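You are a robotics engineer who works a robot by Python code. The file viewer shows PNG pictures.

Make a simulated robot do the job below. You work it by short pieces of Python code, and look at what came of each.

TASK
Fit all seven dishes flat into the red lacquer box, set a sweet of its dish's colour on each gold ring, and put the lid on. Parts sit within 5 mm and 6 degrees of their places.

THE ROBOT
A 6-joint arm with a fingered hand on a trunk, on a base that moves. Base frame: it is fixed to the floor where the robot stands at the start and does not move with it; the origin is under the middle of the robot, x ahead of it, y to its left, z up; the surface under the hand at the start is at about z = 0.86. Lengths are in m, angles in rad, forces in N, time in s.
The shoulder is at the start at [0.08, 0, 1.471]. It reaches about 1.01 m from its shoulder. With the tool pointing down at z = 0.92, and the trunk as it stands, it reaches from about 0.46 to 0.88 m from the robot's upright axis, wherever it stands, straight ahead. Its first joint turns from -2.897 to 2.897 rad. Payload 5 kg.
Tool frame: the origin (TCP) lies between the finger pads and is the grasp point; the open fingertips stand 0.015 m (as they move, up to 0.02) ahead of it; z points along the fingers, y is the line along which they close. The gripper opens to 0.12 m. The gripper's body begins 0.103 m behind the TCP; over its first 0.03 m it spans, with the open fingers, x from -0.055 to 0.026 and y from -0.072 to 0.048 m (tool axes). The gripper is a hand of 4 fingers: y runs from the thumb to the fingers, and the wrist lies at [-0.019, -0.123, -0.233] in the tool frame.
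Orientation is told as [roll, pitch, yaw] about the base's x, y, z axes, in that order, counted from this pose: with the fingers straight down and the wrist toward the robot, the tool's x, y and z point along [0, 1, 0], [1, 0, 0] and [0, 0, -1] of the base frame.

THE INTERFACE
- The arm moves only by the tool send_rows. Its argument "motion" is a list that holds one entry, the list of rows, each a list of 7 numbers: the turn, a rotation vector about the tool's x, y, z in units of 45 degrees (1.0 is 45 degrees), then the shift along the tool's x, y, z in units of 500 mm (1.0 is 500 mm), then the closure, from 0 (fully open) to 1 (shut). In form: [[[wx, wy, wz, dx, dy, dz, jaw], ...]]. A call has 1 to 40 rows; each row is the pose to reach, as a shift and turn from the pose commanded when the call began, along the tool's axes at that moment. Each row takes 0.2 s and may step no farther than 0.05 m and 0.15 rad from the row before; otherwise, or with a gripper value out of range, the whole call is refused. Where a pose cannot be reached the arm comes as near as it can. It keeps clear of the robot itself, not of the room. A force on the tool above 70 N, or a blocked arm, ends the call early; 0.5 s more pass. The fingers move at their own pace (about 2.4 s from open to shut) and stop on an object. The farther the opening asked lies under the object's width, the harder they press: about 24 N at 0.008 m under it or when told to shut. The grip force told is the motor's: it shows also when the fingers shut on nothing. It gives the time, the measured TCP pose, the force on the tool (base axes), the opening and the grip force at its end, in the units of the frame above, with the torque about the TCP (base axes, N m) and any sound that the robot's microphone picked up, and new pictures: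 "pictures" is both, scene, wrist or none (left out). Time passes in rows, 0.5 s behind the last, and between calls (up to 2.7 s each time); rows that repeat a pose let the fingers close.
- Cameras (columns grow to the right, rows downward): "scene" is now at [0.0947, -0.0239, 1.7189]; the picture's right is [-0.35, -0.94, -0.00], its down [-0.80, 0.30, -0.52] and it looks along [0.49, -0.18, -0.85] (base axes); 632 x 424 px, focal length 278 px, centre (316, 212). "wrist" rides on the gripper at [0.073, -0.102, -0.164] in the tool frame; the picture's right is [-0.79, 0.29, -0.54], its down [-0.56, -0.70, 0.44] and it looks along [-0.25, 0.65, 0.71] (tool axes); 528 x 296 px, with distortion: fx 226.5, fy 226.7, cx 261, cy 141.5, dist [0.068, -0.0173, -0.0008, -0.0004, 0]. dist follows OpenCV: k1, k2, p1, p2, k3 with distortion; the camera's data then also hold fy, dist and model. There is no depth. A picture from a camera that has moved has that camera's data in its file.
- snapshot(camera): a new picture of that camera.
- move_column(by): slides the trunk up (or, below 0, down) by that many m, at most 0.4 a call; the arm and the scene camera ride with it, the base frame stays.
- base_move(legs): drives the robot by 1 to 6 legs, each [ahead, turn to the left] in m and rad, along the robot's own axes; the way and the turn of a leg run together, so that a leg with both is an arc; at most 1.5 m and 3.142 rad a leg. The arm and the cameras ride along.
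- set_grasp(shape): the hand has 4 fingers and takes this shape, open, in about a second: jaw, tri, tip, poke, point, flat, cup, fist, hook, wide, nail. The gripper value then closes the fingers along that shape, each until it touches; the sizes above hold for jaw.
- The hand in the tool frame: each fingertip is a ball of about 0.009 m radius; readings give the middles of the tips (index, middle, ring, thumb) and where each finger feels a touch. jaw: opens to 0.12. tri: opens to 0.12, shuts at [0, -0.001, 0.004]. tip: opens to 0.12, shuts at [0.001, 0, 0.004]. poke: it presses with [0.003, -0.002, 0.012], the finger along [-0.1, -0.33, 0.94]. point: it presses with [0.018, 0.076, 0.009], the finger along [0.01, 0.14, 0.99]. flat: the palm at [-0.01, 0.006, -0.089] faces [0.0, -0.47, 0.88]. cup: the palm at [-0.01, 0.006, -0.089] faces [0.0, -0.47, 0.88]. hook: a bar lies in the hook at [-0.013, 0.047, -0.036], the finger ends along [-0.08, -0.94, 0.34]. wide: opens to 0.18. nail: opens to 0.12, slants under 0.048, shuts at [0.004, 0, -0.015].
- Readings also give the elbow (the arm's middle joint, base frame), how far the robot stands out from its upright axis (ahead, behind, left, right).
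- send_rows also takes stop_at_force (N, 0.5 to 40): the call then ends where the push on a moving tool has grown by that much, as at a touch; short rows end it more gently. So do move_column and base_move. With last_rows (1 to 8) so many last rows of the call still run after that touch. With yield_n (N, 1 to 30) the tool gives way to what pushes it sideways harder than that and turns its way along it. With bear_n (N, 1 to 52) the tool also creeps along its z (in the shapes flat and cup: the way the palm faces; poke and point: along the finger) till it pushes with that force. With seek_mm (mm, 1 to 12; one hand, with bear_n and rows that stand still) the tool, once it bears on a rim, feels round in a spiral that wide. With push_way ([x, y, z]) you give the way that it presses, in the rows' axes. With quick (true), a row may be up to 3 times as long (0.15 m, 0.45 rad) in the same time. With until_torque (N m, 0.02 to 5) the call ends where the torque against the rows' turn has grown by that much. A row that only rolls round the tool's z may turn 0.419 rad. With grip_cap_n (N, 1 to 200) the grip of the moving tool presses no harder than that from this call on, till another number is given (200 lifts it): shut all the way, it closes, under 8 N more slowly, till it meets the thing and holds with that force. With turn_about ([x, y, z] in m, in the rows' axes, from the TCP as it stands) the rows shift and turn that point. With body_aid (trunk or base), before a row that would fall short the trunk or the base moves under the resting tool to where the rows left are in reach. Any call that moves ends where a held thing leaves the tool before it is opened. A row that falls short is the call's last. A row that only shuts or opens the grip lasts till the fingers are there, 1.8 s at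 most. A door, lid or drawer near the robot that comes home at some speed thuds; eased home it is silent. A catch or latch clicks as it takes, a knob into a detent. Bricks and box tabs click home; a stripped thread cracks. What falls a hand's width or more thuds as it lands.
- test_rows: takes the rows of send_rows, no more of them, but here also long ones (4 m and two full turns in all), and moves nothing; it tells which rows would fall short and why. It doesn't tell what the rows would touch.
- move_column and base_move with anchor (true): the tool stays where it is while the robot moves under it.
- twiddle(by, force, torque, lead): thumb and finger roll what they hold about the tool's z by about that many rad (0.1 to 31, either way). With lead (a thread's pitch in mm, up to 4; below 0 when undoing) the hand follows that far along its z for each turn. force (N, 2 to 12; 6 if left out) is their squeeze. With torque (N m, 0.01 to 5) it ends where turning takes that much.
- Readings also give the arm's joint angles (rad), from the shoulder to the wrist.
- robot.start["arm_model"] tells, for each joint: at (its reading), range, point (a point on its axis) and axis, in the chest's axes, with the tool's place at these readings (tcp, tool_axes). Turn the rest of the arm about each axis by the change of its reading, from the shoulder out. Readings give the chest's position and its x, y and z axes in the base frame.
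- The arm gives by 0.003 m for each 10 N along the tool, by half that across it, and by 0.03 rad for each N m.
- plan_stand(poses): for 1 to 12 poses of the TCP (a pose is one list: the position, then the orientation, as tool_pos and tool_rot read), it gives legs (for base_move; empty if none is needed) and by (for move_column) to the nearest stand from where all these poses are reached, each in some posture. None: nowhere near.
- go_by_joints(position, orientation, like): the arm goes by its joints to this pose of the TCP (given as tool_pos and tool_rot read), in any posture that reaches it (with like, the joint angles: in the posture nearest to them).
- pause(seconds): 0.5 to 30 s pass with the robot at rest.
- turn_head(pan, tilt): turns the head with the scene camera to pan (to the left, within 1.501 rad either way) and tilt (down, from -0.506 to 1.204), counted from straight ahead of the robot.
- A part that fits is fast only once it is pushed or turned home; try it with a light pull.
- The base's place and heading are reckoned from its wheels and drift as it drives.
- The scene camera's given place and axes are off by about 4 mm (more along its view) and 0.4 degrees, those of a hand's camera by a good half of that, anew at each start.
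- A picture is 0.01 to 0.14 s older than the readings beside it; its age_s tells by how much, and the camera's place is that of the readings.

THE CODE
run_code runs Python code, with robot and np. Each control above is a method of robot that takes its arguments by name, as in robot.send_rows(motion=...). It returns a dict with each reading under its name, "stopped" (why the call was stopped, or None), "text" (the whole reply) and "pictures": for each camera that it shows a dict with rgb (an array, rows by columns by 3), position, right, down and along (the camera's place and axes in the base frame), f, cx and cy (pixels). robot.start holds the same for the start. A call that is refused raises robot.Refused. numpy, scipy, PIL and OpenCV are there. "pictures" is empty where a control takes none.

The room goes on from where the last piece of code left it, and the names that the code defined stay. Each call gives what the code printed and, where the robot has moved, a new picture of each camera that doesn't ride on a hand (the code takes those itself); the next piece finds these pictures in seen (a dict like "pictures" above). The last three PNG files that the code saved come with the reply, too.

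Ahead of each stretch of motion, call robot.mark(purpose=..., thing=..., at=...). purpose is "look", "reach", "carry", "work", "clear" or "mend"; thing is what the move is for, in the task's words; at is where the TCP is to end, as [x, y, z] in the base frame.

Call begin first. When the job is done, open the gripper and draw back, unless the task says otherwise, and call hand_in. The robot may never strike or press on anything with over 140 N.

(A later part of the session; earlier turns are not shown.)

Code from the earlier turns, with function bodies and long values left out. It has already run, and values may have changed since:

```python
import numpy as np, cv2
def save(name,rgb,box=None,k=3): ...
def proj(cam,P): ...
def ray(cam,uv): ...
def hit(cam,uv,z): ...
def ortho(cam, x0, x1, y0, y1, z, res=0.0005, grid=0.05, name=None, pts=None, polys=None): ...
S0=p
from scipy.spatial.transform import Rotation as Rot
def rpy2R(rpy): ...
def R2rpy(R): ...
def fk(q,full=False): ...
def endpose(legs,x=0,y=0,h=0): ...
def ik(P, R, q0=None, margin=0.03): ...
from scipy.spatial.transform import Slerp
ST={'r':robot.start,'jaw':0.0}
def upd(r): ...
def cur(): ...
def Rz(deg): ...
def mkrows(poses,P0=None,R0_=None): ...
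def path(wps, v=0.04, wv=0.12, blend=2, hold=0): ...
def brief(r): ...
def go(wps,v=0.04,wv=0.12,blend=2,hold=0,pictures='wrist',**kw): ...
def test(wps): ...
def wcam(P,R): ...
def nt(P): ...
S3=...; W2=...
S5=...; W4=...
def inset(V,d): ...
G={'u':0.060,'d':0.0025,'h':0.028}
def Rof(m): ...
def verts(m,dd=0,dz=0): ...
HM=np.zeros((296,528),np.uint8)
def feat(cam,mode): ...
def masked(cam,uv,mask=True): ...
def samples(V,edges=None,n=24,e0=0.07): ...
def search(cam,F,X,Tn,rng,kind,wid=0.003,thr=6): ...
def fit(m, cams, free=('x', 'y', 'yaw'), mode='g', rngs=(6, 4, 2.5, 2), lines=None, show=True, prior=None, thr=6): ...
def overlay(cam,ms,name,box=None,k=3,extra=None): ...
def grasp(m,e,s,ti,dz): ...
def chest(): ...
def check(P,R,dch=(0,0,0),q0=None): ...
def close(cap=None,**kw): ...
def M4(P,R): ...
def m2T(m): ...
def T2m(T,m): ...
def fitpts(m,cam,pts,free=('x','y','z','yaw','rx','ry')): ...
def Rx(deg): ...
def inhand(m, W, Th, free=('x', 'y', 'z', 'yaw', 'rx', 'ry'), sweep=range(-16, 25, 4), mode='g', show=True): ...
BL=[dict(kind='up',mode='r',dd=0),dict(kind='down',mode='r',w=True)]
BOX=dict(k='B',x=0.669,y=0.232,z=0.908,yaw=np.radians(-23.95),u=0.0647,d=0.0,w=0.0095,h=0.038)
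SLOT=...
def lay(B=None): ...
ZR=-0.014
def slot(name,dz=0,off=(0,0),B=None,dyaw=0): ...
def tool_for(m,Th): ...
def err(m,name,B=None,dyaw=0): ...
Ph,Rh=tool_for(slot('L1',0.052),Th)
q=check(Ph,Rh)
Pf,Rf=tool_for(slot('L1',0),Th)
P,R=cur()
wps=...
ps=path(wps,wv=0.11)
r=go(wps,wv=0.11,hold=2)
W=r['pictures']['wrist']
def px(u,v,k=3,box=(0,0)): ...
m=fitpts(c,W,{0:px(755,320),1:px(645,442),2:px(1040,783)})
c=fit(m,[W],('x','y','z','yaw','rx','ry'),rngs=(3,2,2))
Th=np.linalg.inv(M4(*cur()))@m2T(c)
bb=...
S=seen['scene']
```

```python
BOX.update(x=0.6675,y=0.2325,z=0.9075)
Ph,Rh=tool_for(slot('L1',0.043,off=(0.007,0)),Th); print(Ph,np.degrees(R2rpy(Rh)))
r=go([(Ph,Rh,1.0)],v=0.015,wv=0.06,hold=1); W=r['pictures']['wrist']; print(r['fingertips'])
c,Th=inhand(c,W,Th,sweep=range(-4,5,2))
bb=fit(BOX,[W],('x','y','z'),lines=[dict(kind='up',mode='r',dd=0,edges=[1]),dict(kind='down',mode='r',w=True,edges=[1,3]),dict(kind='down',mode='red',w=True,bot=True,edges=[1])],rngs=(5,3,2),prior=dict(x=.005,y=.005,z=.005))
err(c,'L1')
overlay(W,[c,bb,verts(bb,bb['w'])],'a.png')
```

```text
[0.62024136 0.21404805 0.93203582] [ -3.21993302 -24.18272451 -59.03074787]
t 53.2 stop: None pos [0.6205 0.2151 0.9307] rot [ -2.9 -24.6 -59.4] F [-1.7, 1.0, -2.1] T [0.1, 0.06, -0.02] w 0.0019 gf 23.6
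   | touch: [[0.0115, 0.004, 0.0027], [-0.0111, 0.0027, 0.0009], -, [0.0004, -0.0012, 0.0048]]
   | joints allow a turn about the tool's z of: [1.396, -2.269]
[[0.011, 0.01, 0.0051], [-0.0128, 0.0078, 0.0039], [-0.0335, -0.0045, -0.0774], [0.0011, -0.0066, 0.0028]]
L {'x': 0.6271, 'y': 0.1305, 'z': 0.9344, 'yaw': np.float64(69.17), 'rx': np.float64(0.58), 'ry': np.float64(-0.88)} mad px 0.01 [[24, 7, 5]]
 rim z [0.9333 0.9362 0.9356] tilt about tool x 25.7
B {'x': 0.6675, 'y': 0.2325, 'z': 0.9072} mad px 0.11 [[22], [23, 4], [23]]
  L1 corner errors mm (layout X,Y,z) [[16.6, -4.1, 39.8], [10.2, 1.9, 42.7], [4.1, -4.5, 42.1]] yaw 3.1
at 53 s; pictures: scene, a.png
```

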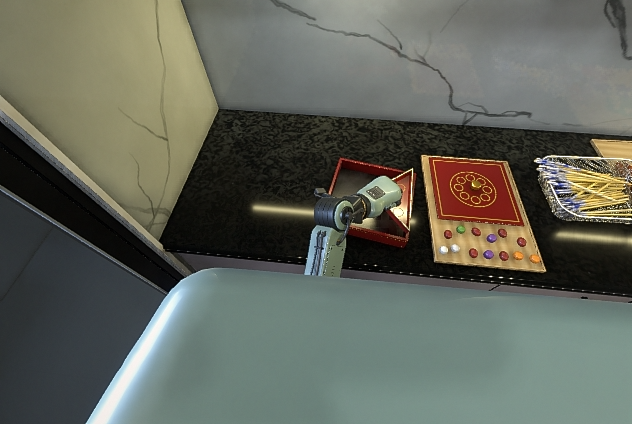

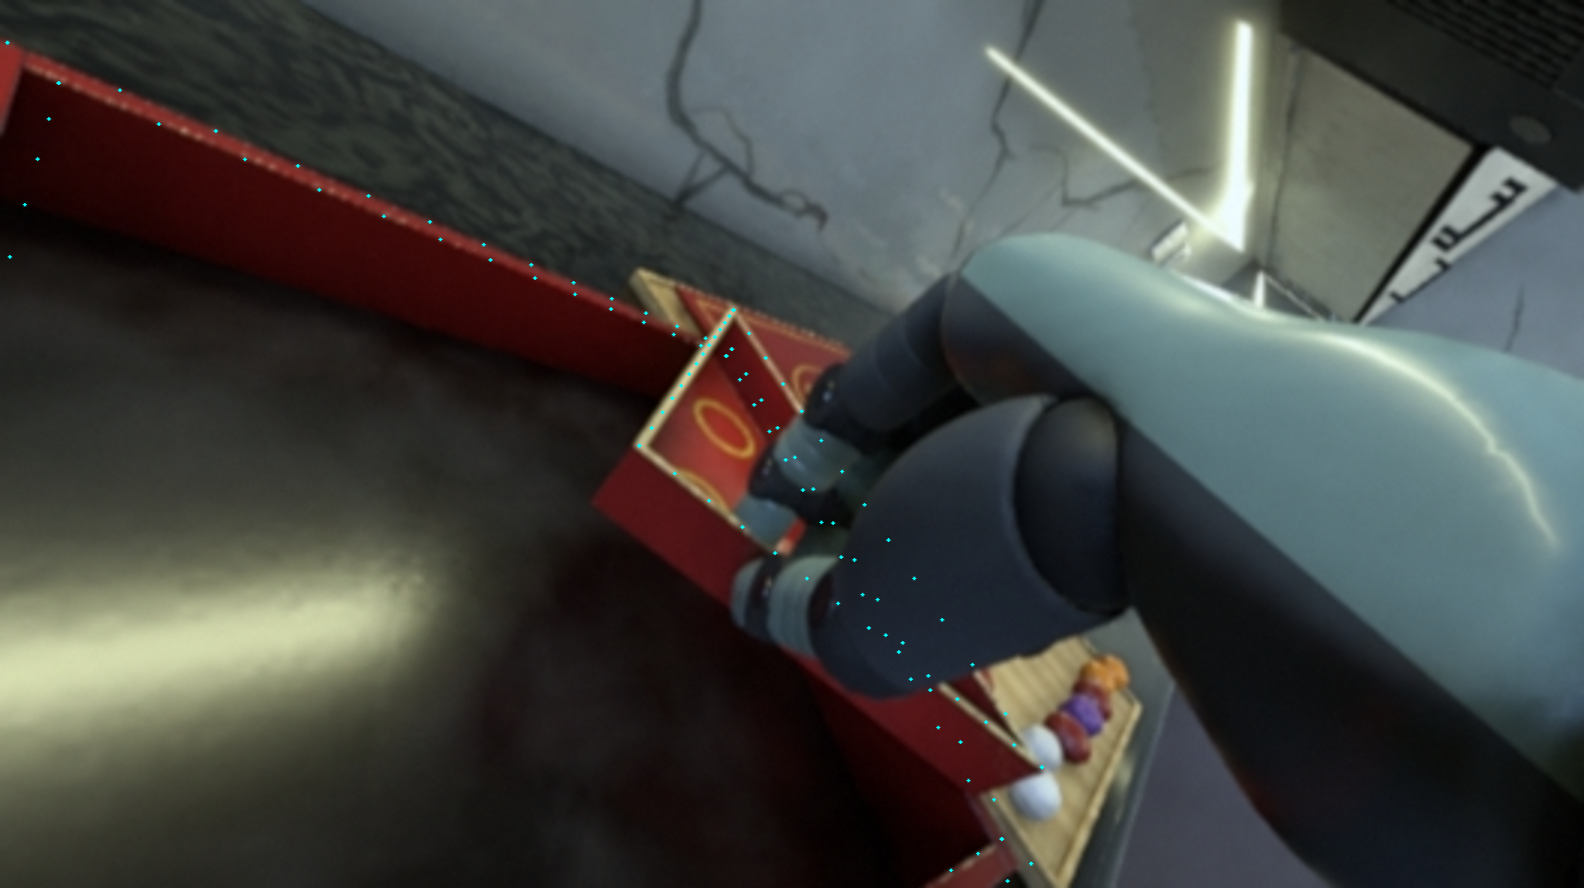

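```python
W12=W
overlay(W,[bb,verts(bb,bb['w'])],'a.png',(0,0,80,80),10)
overlay(W,[bb,verts(bb,bb['w'])],'b.png',(280,216,380,296),10)
S=seen['scene']; SB=[dict(kind='ridge',mode='r',dd=0.0045,wid=0.008)]
bs=fit(dict(BOX,x=BOX['x']+0.008),[S5],('x','y','yaw'),lines=SB,rngs=(3,2,1.5))
bs=fit(dict(BOX,x=BOX['x']+0.008),[S0],('x','y','yaw'),lines=SB,rngs=(3,2,1.5))
bs=fit(dict(BOX,x=BOX['x']+0.008),[S3],('x','y','yaw'),lines=SB,rngs=(3,2,1.5))
b2=fit(BOX,[W2],('x','y','yaw'),lines=BL,rngs=(4,3,2))
b4=fit(BOX,[W4],('x','y'),lines=BL,rngs=(4,3,2))
overlay(W4,[b4,verts(b4,b4['w'])],'c.png',(310,236,430,296),10)
```

```text
B {'x': 0.676, 'y': 0.2347, 'yaw': np.float64(-24.06)} mad px 0.19 [[24, 24, 24, 24]]
B {'x': 0.6725, 'y': 0.2285, 'yaw': np.float64(-23.92)} mad px 0.10 [[24, 24, 24, 24]]
B {'x': 0.6735, 'y': 0.2287, 'yaw': np.float64(-24.0)} mad px 0.09 [[22, 17, 24, 24]]
B {'x': 0.6677, 'y': 0.2317, 'yaw': np.float64(-24.15)} mad px 0.26 [[23, 21, 24, 24], [20, 24, 24, 24]]
B {'x': 0.9391, 'y': 0.1167} mad px 0.21 [[0, 0, 4, 0], [0, 0, 2, 0]]
at 53 s; pictures: a.png, b.png, c.png
```

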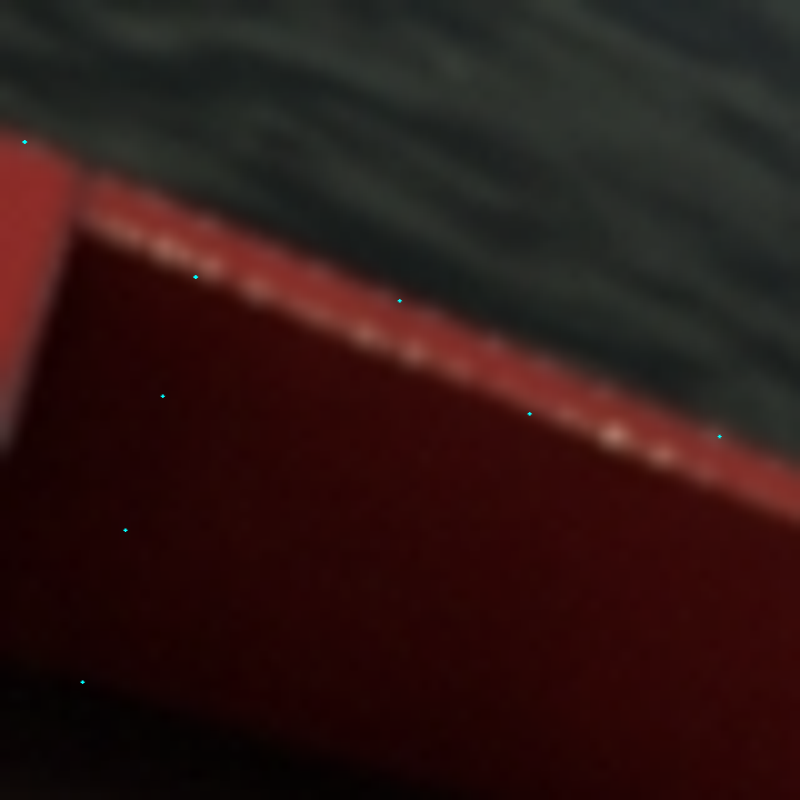

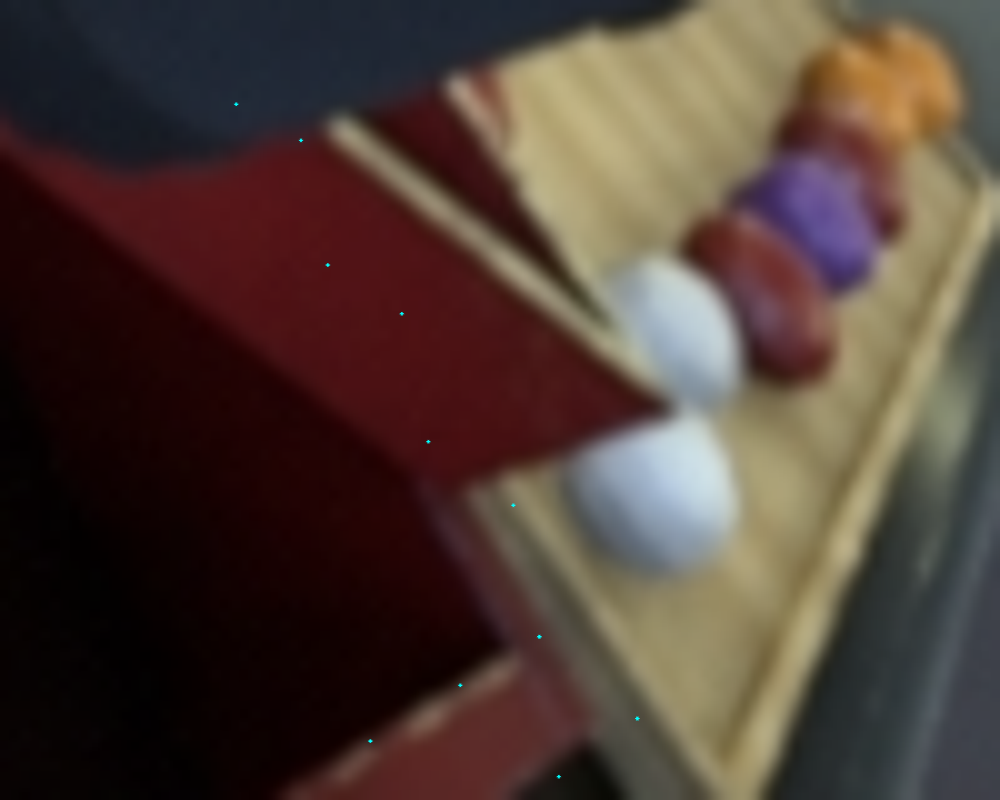

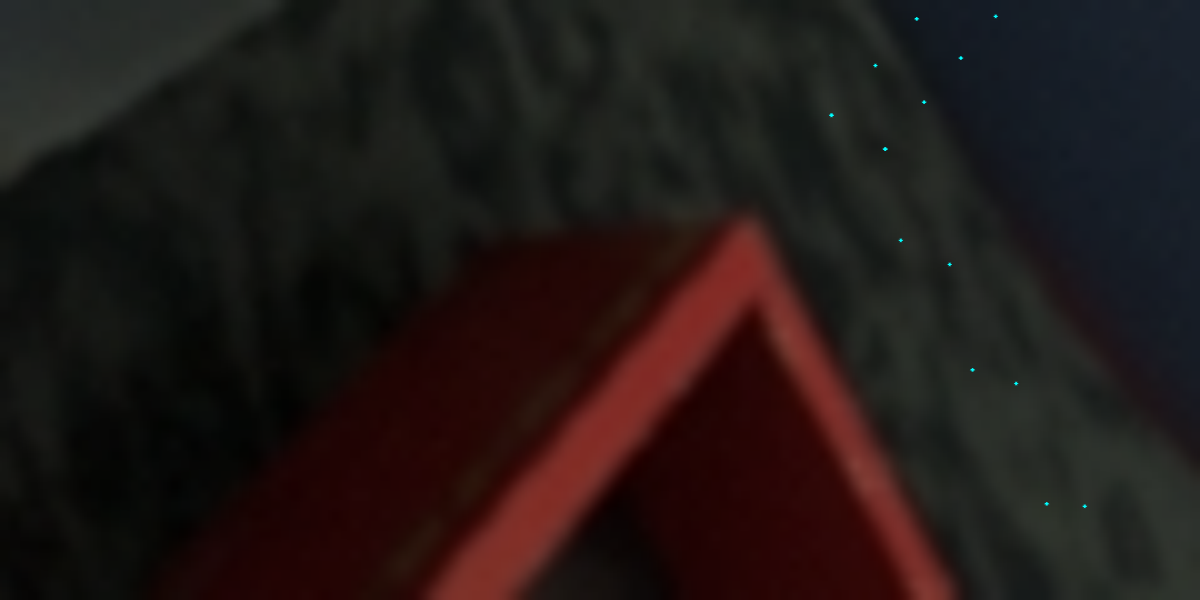

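```python
_samples=samples
def samples(V,edges=None,n=None,e0=None):
    L=np.linalg.norm(V[1]-V[0]); big=len(V)==4 and L>0.2
    return _samples(V,edges,n or (60 if big else 24),(0.015 if big else 0.07) if e0 is None else e0)
print(hit(W,px(77,225,10),0.9075),hit(W,px(515,650,10,(280,216)),0.9075),verts(BOX,0.0095))
def hull_mask(cam,m,grow=3):
    V=np.vstack([verts(m,-0.002),verts(m,0,-G['h'])]); X=np.vstack([_samples(V[:len(V)//2],None,8,0)[0],_samples(V[len(V)//2:],None,8,0)[0]])
    uv=proj(cam,X); uv=uv[uv[:,0]>-500]
    M=np.zeros(cam['rgb'].shape[:2],np.uint8); cv2.fillConvexPoly(M,cv2.convexHull(np.round(uv).astype(np.int32)),1)
    return cv2.dilate(M,np.ones((2*grow+1,2*grow+1),np.uint8))
def with_mask(cam,ms):
    c=dict(cam); M=HM.copy() if 'dist' in cam else np.zeros(cam['rgb'].shape[:2],np.uint8)
    for m in ms: M|=hull_mask(cam,m)
    c['mask']=M; return c
Wm=with_mask(W,[c])
b0=dict(BOX,x=BOX['x']+0.0025,y=BOX['y']+0.0055)
bb=fit(b0,[Wm],('x','y','z','yaw'),lines=BL,rngs=(5,3,2),prior=dict(z=.003,yaw=.005))
err(c,'L1',bb)
overlay(W,[bb,verts(bb,bb['w'])],'a.png')
```

```text
[0.82812593 0.29883613 0.9075    ] [0.51184553 0.17733276 0.9075    ] [[0.50925127 0.1715955  0.9075    ]
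 [0.7284045  0.07425127 0.9075    ]
 [0.82574873 0.2934045  0.9075    ]
 [0.6065955  0.39074873 0.9075    ]]
B {'x': 0.6704, 'y': 0.2381, 'z': 0.9071, 'yaw': np.float64(-24.09)} mad px 0.09 [[2, 48, 0, 2], [2, 55, 4, 9]]
  L1 corner errors mm (layout X,Y,z) [[10.6, -4.1, 40.2], [3.9, 2.2, 43.1], [-2.4, -4.5, 42.5]] yaw 3.3
at 53 s; pictures: a.png
```

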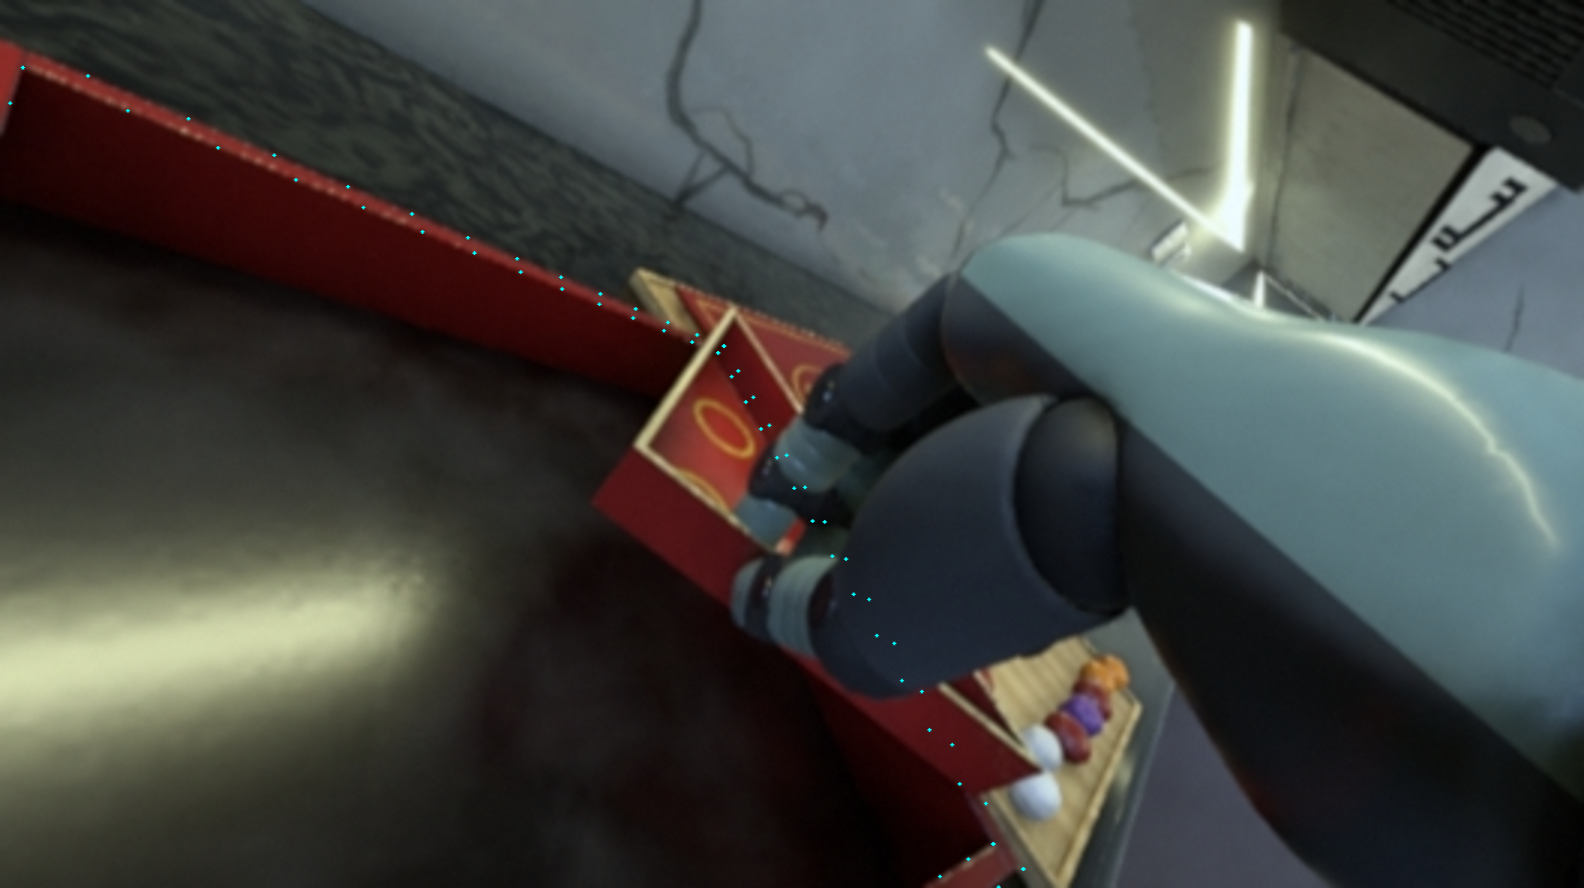

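```python
BOX=bb
def fitbox(W,held=None,free=('x','y','z','yaw'),B=None,sg=0.004):
    Wm=with_mask(W,held or [])
    pr={k:v for k,v in dict(x=sg,y=sg,z=.002,yaw=.004).items() if k in free}
    return fit(B or BOX,[Wm],free,lines=BL,rngs=(4,3,2),prior=pr)
P1,R1=tool_for(slot('L1',0.042,off=(0.007,0)),Th); P2,R2=tool_for(slot('L1',0.024,off=(0.007,0)),Th)
r=go([(P1,R1,1.0,0.006),(P2,R2,1.0,0.005)],wv=0.03,blend=1,stop_at_force=3); W=r['pictures']['wrist']
c,Th=inhand(c,W,Th,sweep=range(-4,5,2)); bb=fitbox(W,[c]); err(c,'L1',bb)
overlay(W,[c,verts(bb,bb['w'])],'a.png')
```

```text
t 55.0 stop: None pos [0.6223 0.2206 0.9135] rot [ -3.4 -25.4 -62.2] F [-1.5, 2.4, -1.7] T [0.09, 0.03, -0.04] w 0.0015 gf 24.4
   | touch: [[0.012, 0.0046, 0.0039], [-0.0108, 0.0032, 0.0017], -, [0.0001, -0.0009, 0.0048]]
   | joints allow a turn about the tool's z of: [1.396, -2.443]
L {'x': 0.6271, 'y': 0.1377, 'z': 0.9199, 'yaw': np.float64(67.6), 'rx': np.float64(-1.28), 'ry': np.float64(0.78)} mad px 0.02 [[24, 7, 5]]
 rim z [0.9224 0.9183 0.9173] tilt about tool x 23.9
B {'x': 0.6741, 'y': 0.2484, 'z': 0.9088, 'yaw': np.float64(-24.03)} mad px 0.17 [[2, 46, 0, 11], [0, 54, 0, 18]]
  L1 corner errors mm (layout X,Y,z) [[3.1, -2.0, 27.6], [-0.3, 1.2, 23.5], [-3.5, -2.1, 22.5]] yaw 1.6
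at 55 s; pictures: scene, a.png
```

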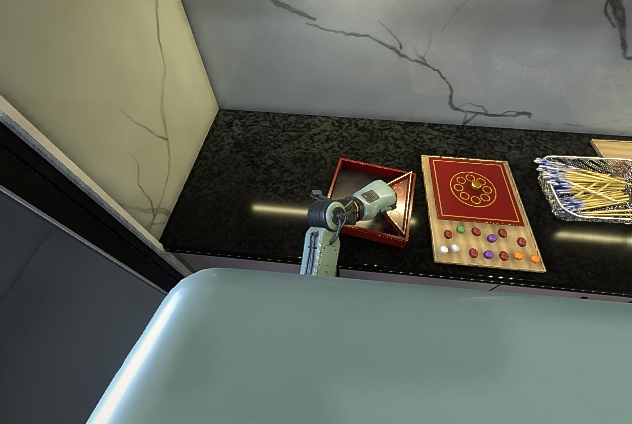

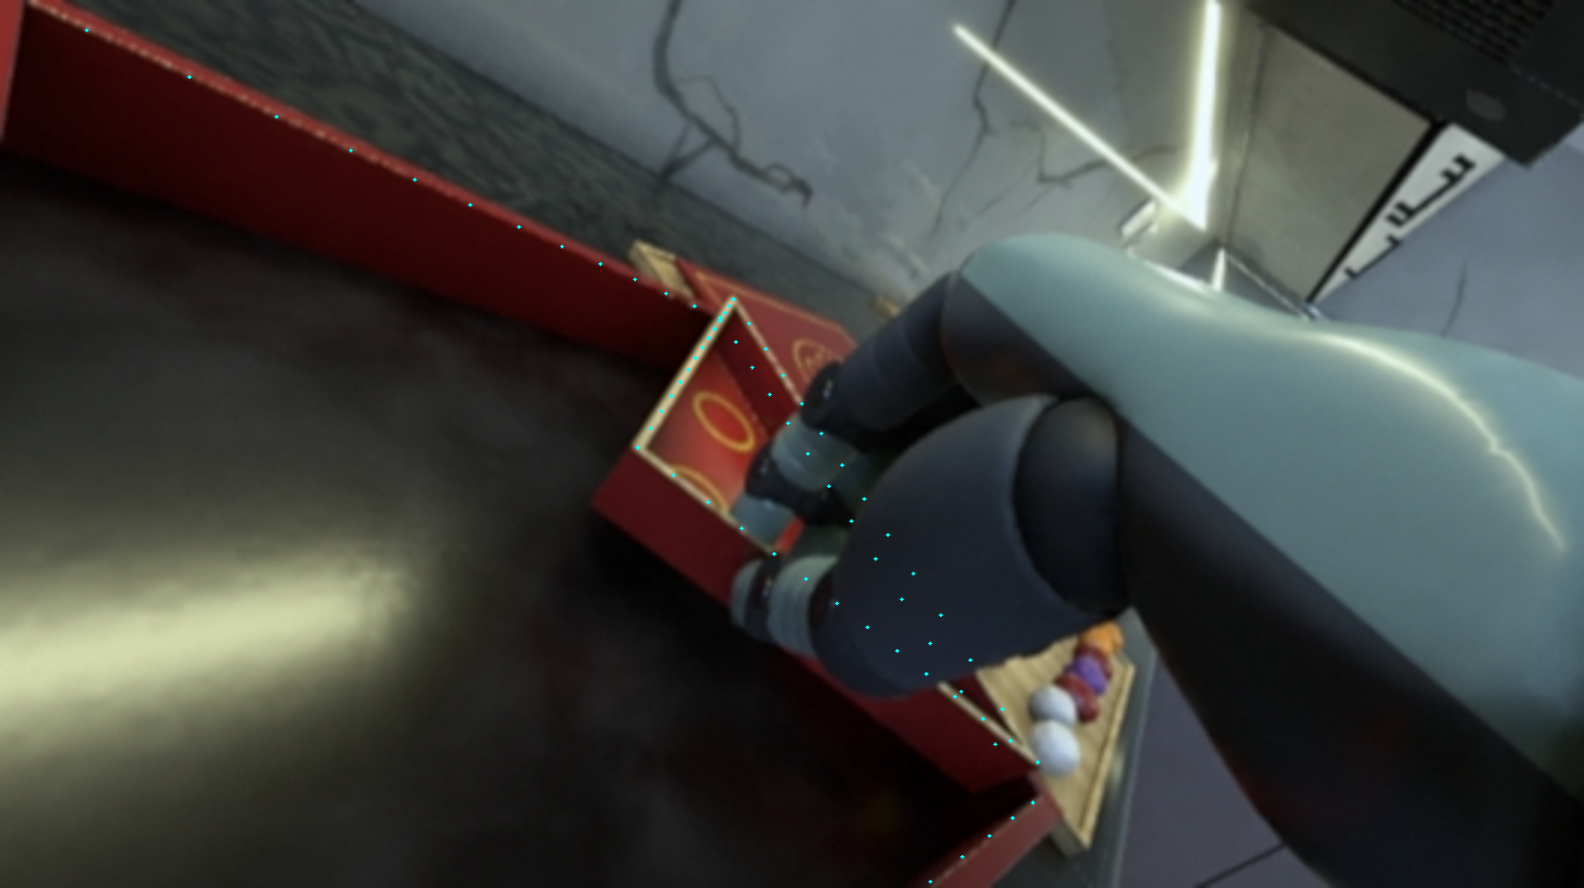

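```python
W13=W
S=seen['scene']
bs=fit(dict(BOX,x=BOX['x']+0.006),[S],('x','y','yaw'),lines=SB,rngs=(3,2,1.5))
overlay(W,[BOX,verts(BOX,BOX['w'])],'a.png',(0,0,80,80),10)
overlay(W,[BOX,verts(BOX,BOX['w']),c],'b.png',(280,216,380,296),10)
overlay(S,[verts(bs,0.0045)],'c.png',(290,140,440,260),8)
err(c,'L1',BOX); print(r['text'])
```

```text
B {'x': 0.6774, 'y': 0.2335, 'yaw': np.float64(-23.9)} mad px 0.20 [[60, 60, 60, 45]]
  L1 corner errors mm (layout X,Y,z) [[14.1, -1.3, 29.3], [10.6, 2.0, 25.2], [7.3, -1.5, 24.2]] yaw 1.7
t: 55.0
tool_pos: [0.6223, 0.2206, 0.9135]
tool_rot: [-0.06, -0.443, -1.086]
wrist_force: [-1.5, 2.4, -1.7]
ft_torque: [0.09, 0.03, -0.04]
grip_width: 0.0015
grip_force: 24.4
shape: tri
fingertips: [[0.0117, 0.0102, 0.0036], [-0.0113, 0.009, 0.0035], [-0.0335, -0.0045, -0.0774], [0.0011, -0.0066, 0.0028]]
touch: [[0.012, 0.0046, 0.0039], [-0.0108, 0.0032, 0.0017], -, [0.0001, -0.0009, 0.0048]]
joint angles: [1.66, 0.112, 0.0, 1.902, -0.766, -1.216, 0.724]
elbow: [0.2118, 0.5062, 0.9625]
joints allow a turn about the tool's z of: [1.396, -2.443]
trunk travel left (down, up): [-0.64, 0.2]
robot x, y, heading: [0.1117, 0.4547, 1.342]
stands out: [0.296, 0.296, 0.338, 0.587]
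chest position: [0.113, 0.4548, 1.3602]
chest axes: [[0.2264, 0.974, -0.0001], [-0.974, 0.2264, 0.0], [0.0, 0.0002, 1.0]]
head pan, tilt: [-1.482, 1.0]
at 55 s; pictures: a.png, b.png, c.png
```

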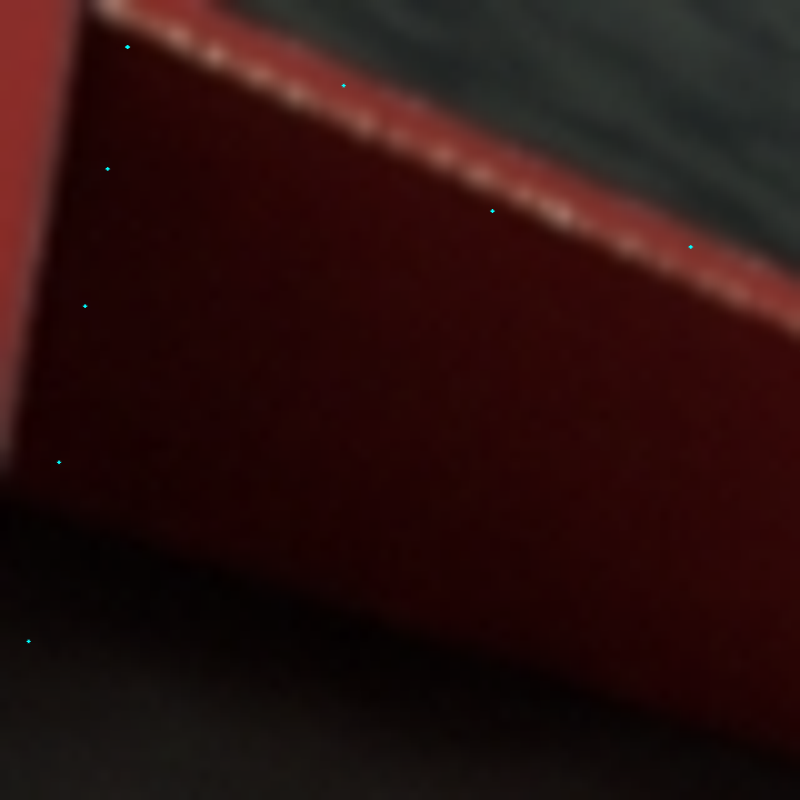

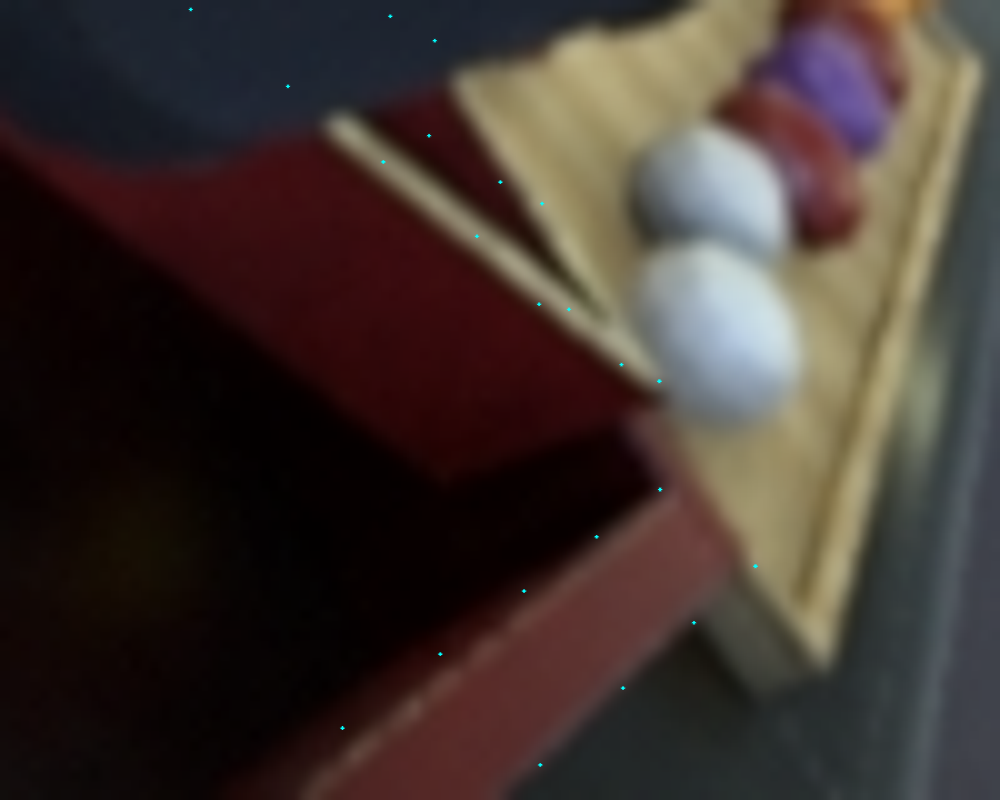

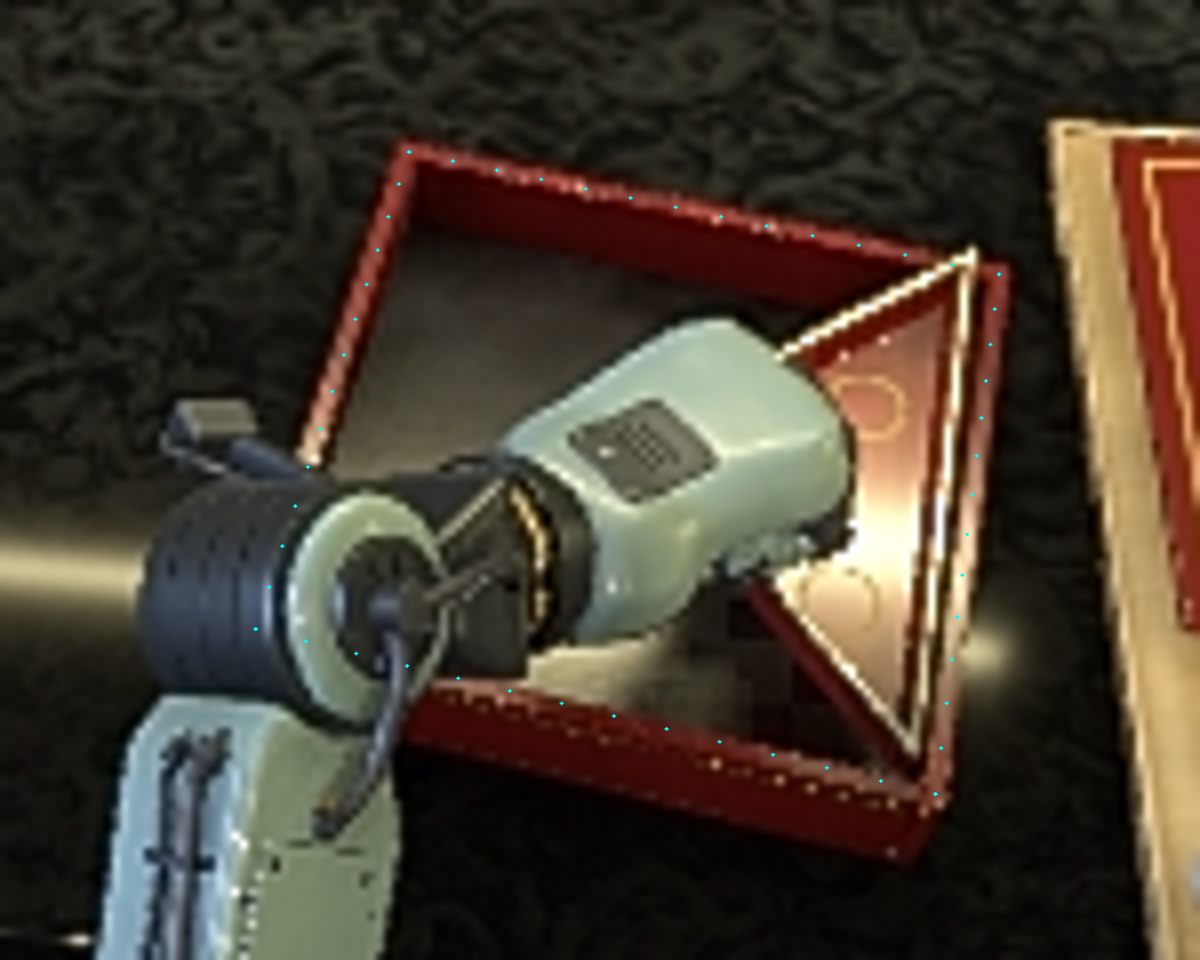

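```python
BOX.update(x=0.6708,y=0.2390,z=0.908)
P1,R1=tool_for(slot('L1',0.018,off=(0.007,0.0003)),Th); P2,R2=tool_for(slot('L1',-0.003,off=(0.007,0.0003)),Th)
r=go([(P1,R1,1.0,0.005),(P2,R2,1.0,0.004)],wv=0.03,blend=1,hold=2,stop_at_force=4); W=r['pictures']['wrist']
c,Th=inhand(c,W,Th,sweep=range(-6,5,2)); err(c,'L1',BOX)
overlay(W,[c,verts(BOX,BOX['w'])],'a.png')
```

```text
t 57.1 stop: stopped in row 8: the force on the tool changed by as much as was asked; the commanded pose now lies on the row's line, as far along as the tool got pos [0.622  0.2186 0.8905] rot [ -3.7 -24.1 -63.8] F [0.0, 0.5, -0.9] T [0.06, 0.0, -0.02] w 0.0018 gf 23.9
   | touch: [[0.0112, 0.0041, 0.0017], [-0.0102, 0.0018, 0.0017], -, [-0.0009, -0.0015, 0.0047]]
   | joints allow a turn about the tool's z of: [1.396, -2.618]
   | stopped in row 8: the force on the tool changed by as much as was asked; the commanded pose now lies on the row's line, as far along as the tool got
L {'x': 0.6241, 'y': 0.1335, 'z': 0.9023, 'yaw': np.float64(65.53), 'rx': np.float64(-2.87), 'ry': np.float64(2.39)} mad px 0.00 [[24, 6, 5]]
 rim z [0.9079 0.8975 0.8965] tilt about tool x 20.4
  L1 corner errors mm (layout X,Y,z) [[4.1, -0.2, 13.9], [4.5, -1.1, 3.5], [5.1, -0.5, 2.5]] yaw -0.4
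at 57 s; pictures: scene, a.png
```

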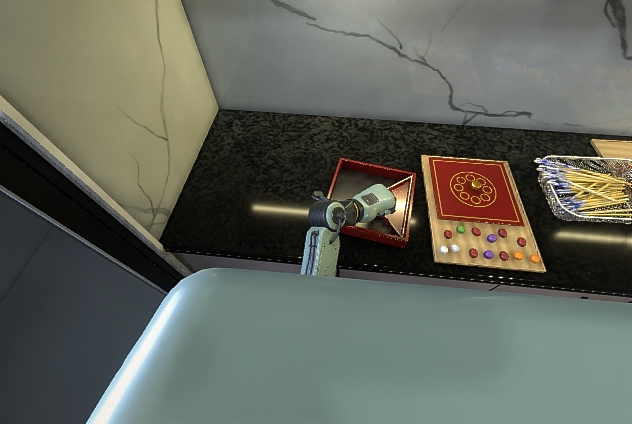

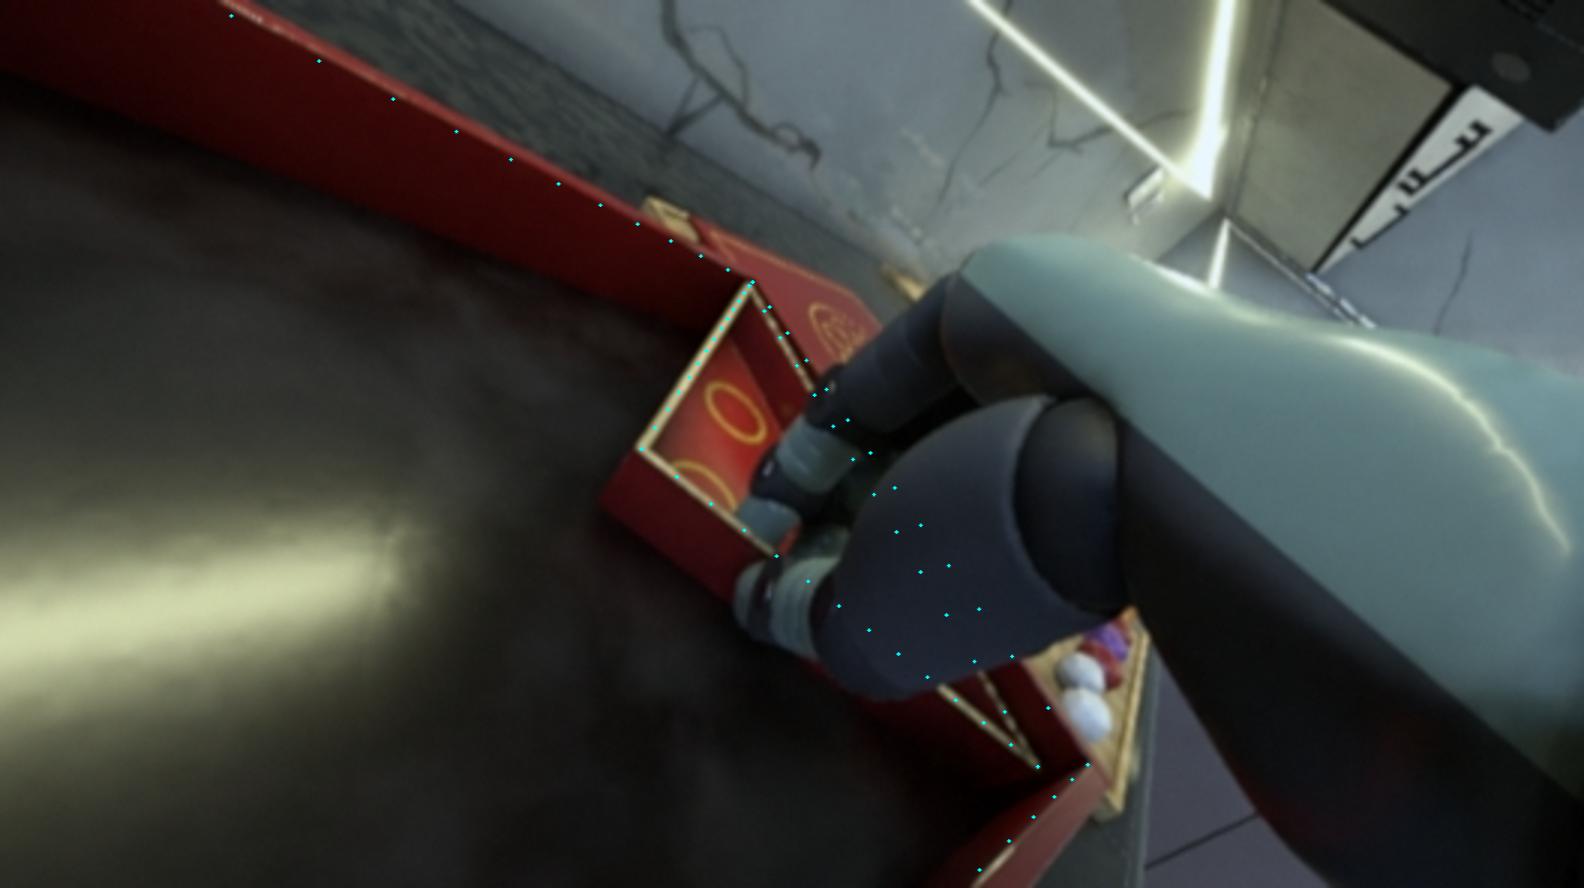

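```python
W14=W
S=seen['scene']
bs=fit(dict(BOX,x=BOX['x']+0.006,y=BOX['y']-0.005),[S],('x','y','yaw'),lines=SB,rngs=(3,2,1.5))
cs=fit(dict(c,x=c['x']+0.006,y=c['y']-0.005),[S],('x','y','yaw'),rngs=(2,1.5,1.5),thr=25); err(cs,'L1',bs)
save('a.png',W['rgb'],(215,65,295,135),12)
save('b.png',W['rgb'],(290,216,390,296),10)
save('c.png',S['rgb'],(360,160,430,255),12)
print(W['position'],(W['position'][:2]-lay()[0])@lay()[1])
```

```text
B {'x': 0.6769, 'y': 0.2341, 'yaw': np.float64(-24.18)} mad px 0.21 [[60, 60, 59, 39]]
L {'x': 0.6291, 'y': 0.126, 'yaw': np.float64(65.34)} mad px 0.09 [[16, 13, 24]]
  L1 corner errors mm (layout X,Y,z) [[1.1, -0.6, 13.9], [1.7, -1.7, 3.5], [2.6, -0.9, 2.5]] yaw -0.5
[0.6283 0.3965 0.9965] [0.12643664 0.10308384]
at 57 s; pictures: a.png, b.png, c.png
```

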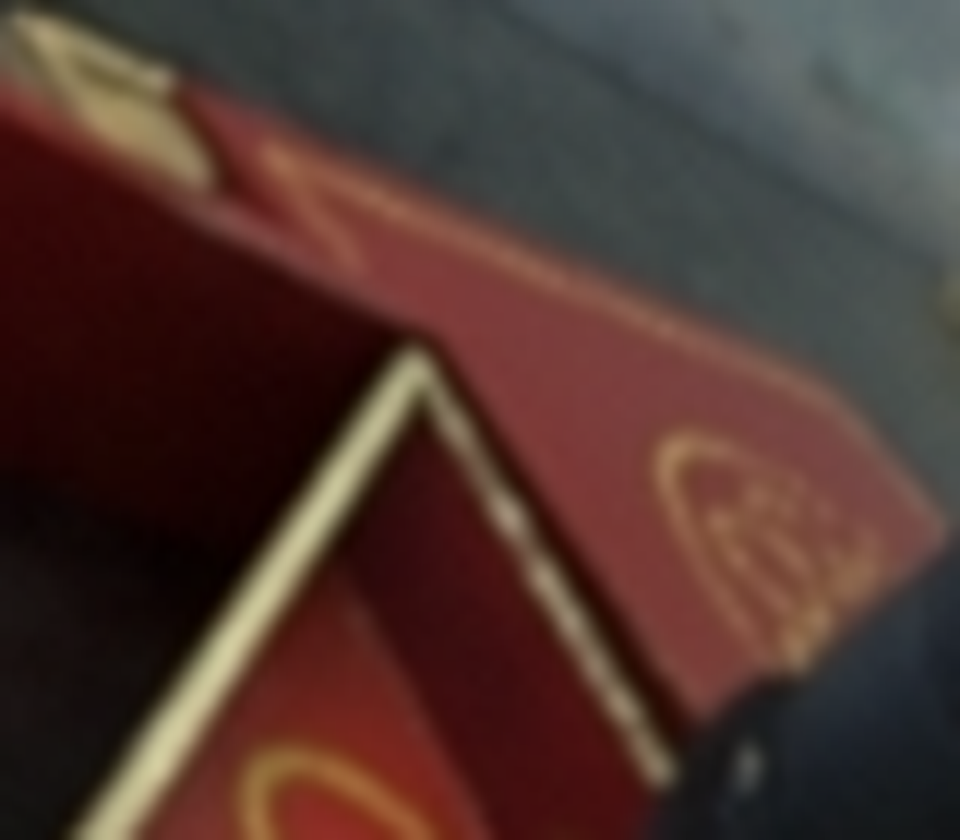

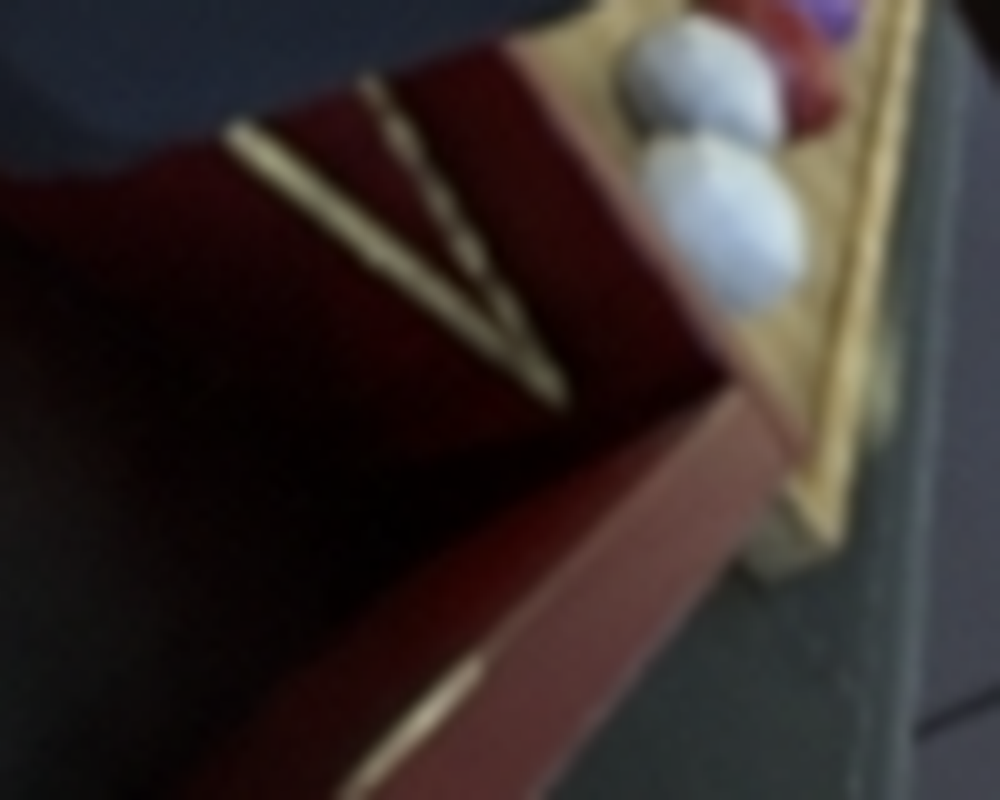

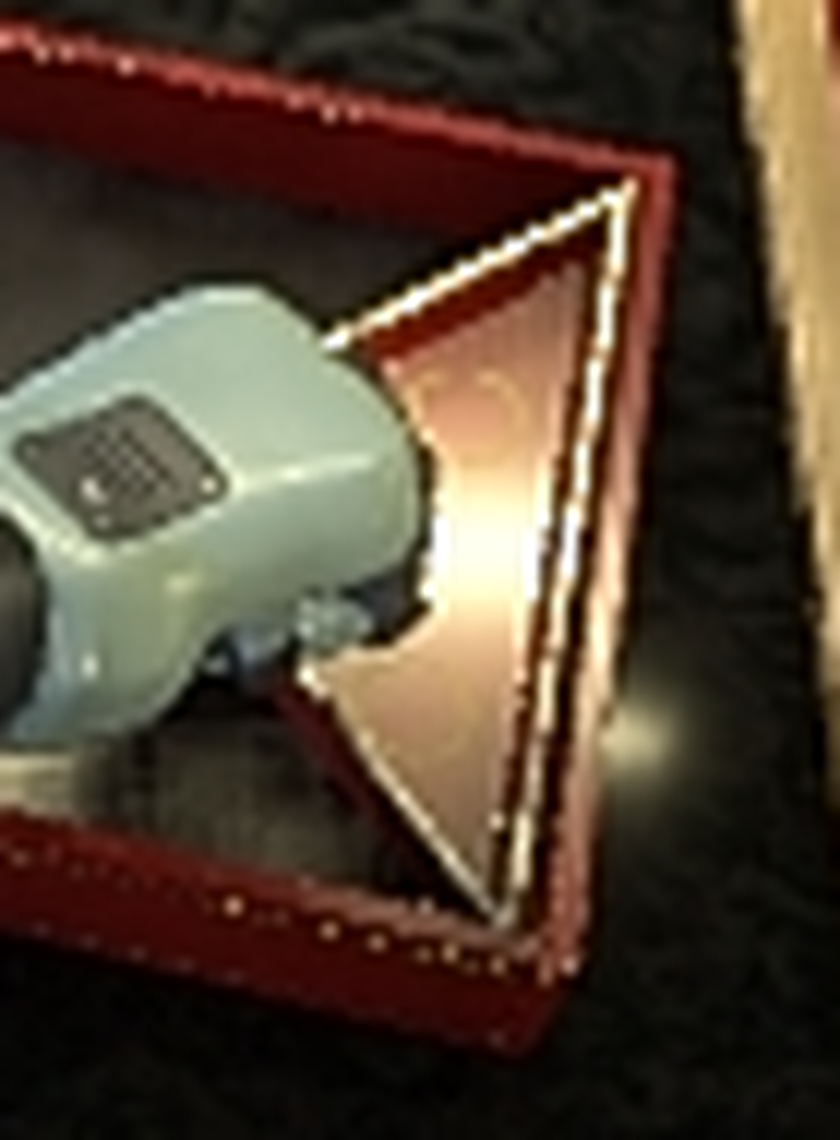

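```python
ZR=-0.0115
P1,R1=tool_for(slot('L1',0.0,off=(-0.0005,0.0003)),Th); print(P1-cur()[0],np.degrees(R2rpy(R1)))
r=go([(P1,R1,1.0,0.003)],wv=0.025,blend=1,hold=2,stop_at_force=6); W=r['pictures']['wrist']
c,Th=inhand(c,W,Th,sweep=range(-6,5,2)); err(c,'L1',BOX)
robot.mark(purpose='clear',thing='red dish in the box',at=list(map(float,cur()[0]+[0,0,0.08])))
r=upd(robot.send_rows(motion=[[[0,0,0,0,0,0,0.84]]],pictures='wrist')); ST['jaw']=0.84; brief(r); W=r['pictures']['wrist']
c2=fit(c,[W],('x','y','z','yaw','rx','ry'),rngs=(6,4,3,2)); err(c2,'L1',BOX)
overlay(W,[c2,verts(BOX,BOX['w'])],'a.png')
```

```text
[-0.0034507 -0.003873  -0.0007816] [ -3.69313566 -20.336413   -63.46179663]
t 58.5 stop: None pos [0.6185 0.2158 0.8912] rot [ -3.6 -20.4 -63.7] F [1.4, 1.6, 1.4] T [0.08, -0.01, -0.04] w 0.0023 gf 23.8
   | mean force: [1.64, 1.42, 0.86]
   | touch: [[0.0109, 0.004, 0.0023], [-0.0093, 0.0017, 0.0018], -, [-0.002, -0.0015, 0.0045]]
   | joints allow a turn about the tool's z of: [1.396, -2.443]
L {'x': 0.6231, 'y': 0.133, 'z': 0.8957, 'yaw': np.float64(66.49), 'rx': np.float64(-0.0), 'ry': np.float64(-0.44)} mad px 0.01 [[24, 6, 5]]
 rim z [0.8957 0.8966 0.8957] tilt about tool x 20.7
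  L1 corner errors mm (layout X,Y,z) [[4.9, 0.3, -0.8], [3.8, 1.5, 0.1], [2.6, 0.3, -0.8]] yaw 0.6
t 59.9 stop: None pos [0.6201 0.2152 0.8905] rot [ -3.7 -20.6 -63.5] F [0.0, -0.3, 0.6] T [0.0, 0.01, 0.02] w 0.021 gf 0.0
   | mean force: [0.52, 0.55, 0.48]
   | joints allow a turn about the tool's z of: [1.396, -2.443]
L {'x': 0.6213, 'y': 0.1303, 'z': 0.8964, 'yaw': np.float64(66.41), 'rx': np.float64(0.02), 'ry': np.float64(-0.33)} mad px 0.00 [[24, 7, 5]]
  L1 corner errors mm (layout X,Y,z) [[1.6, 0.8, -0.1], [0.6, 1.8, 0.6], [-0.4, 0.8, -0.0]] yaw 0.5
at 60 s; pictures: scene, a.png
```

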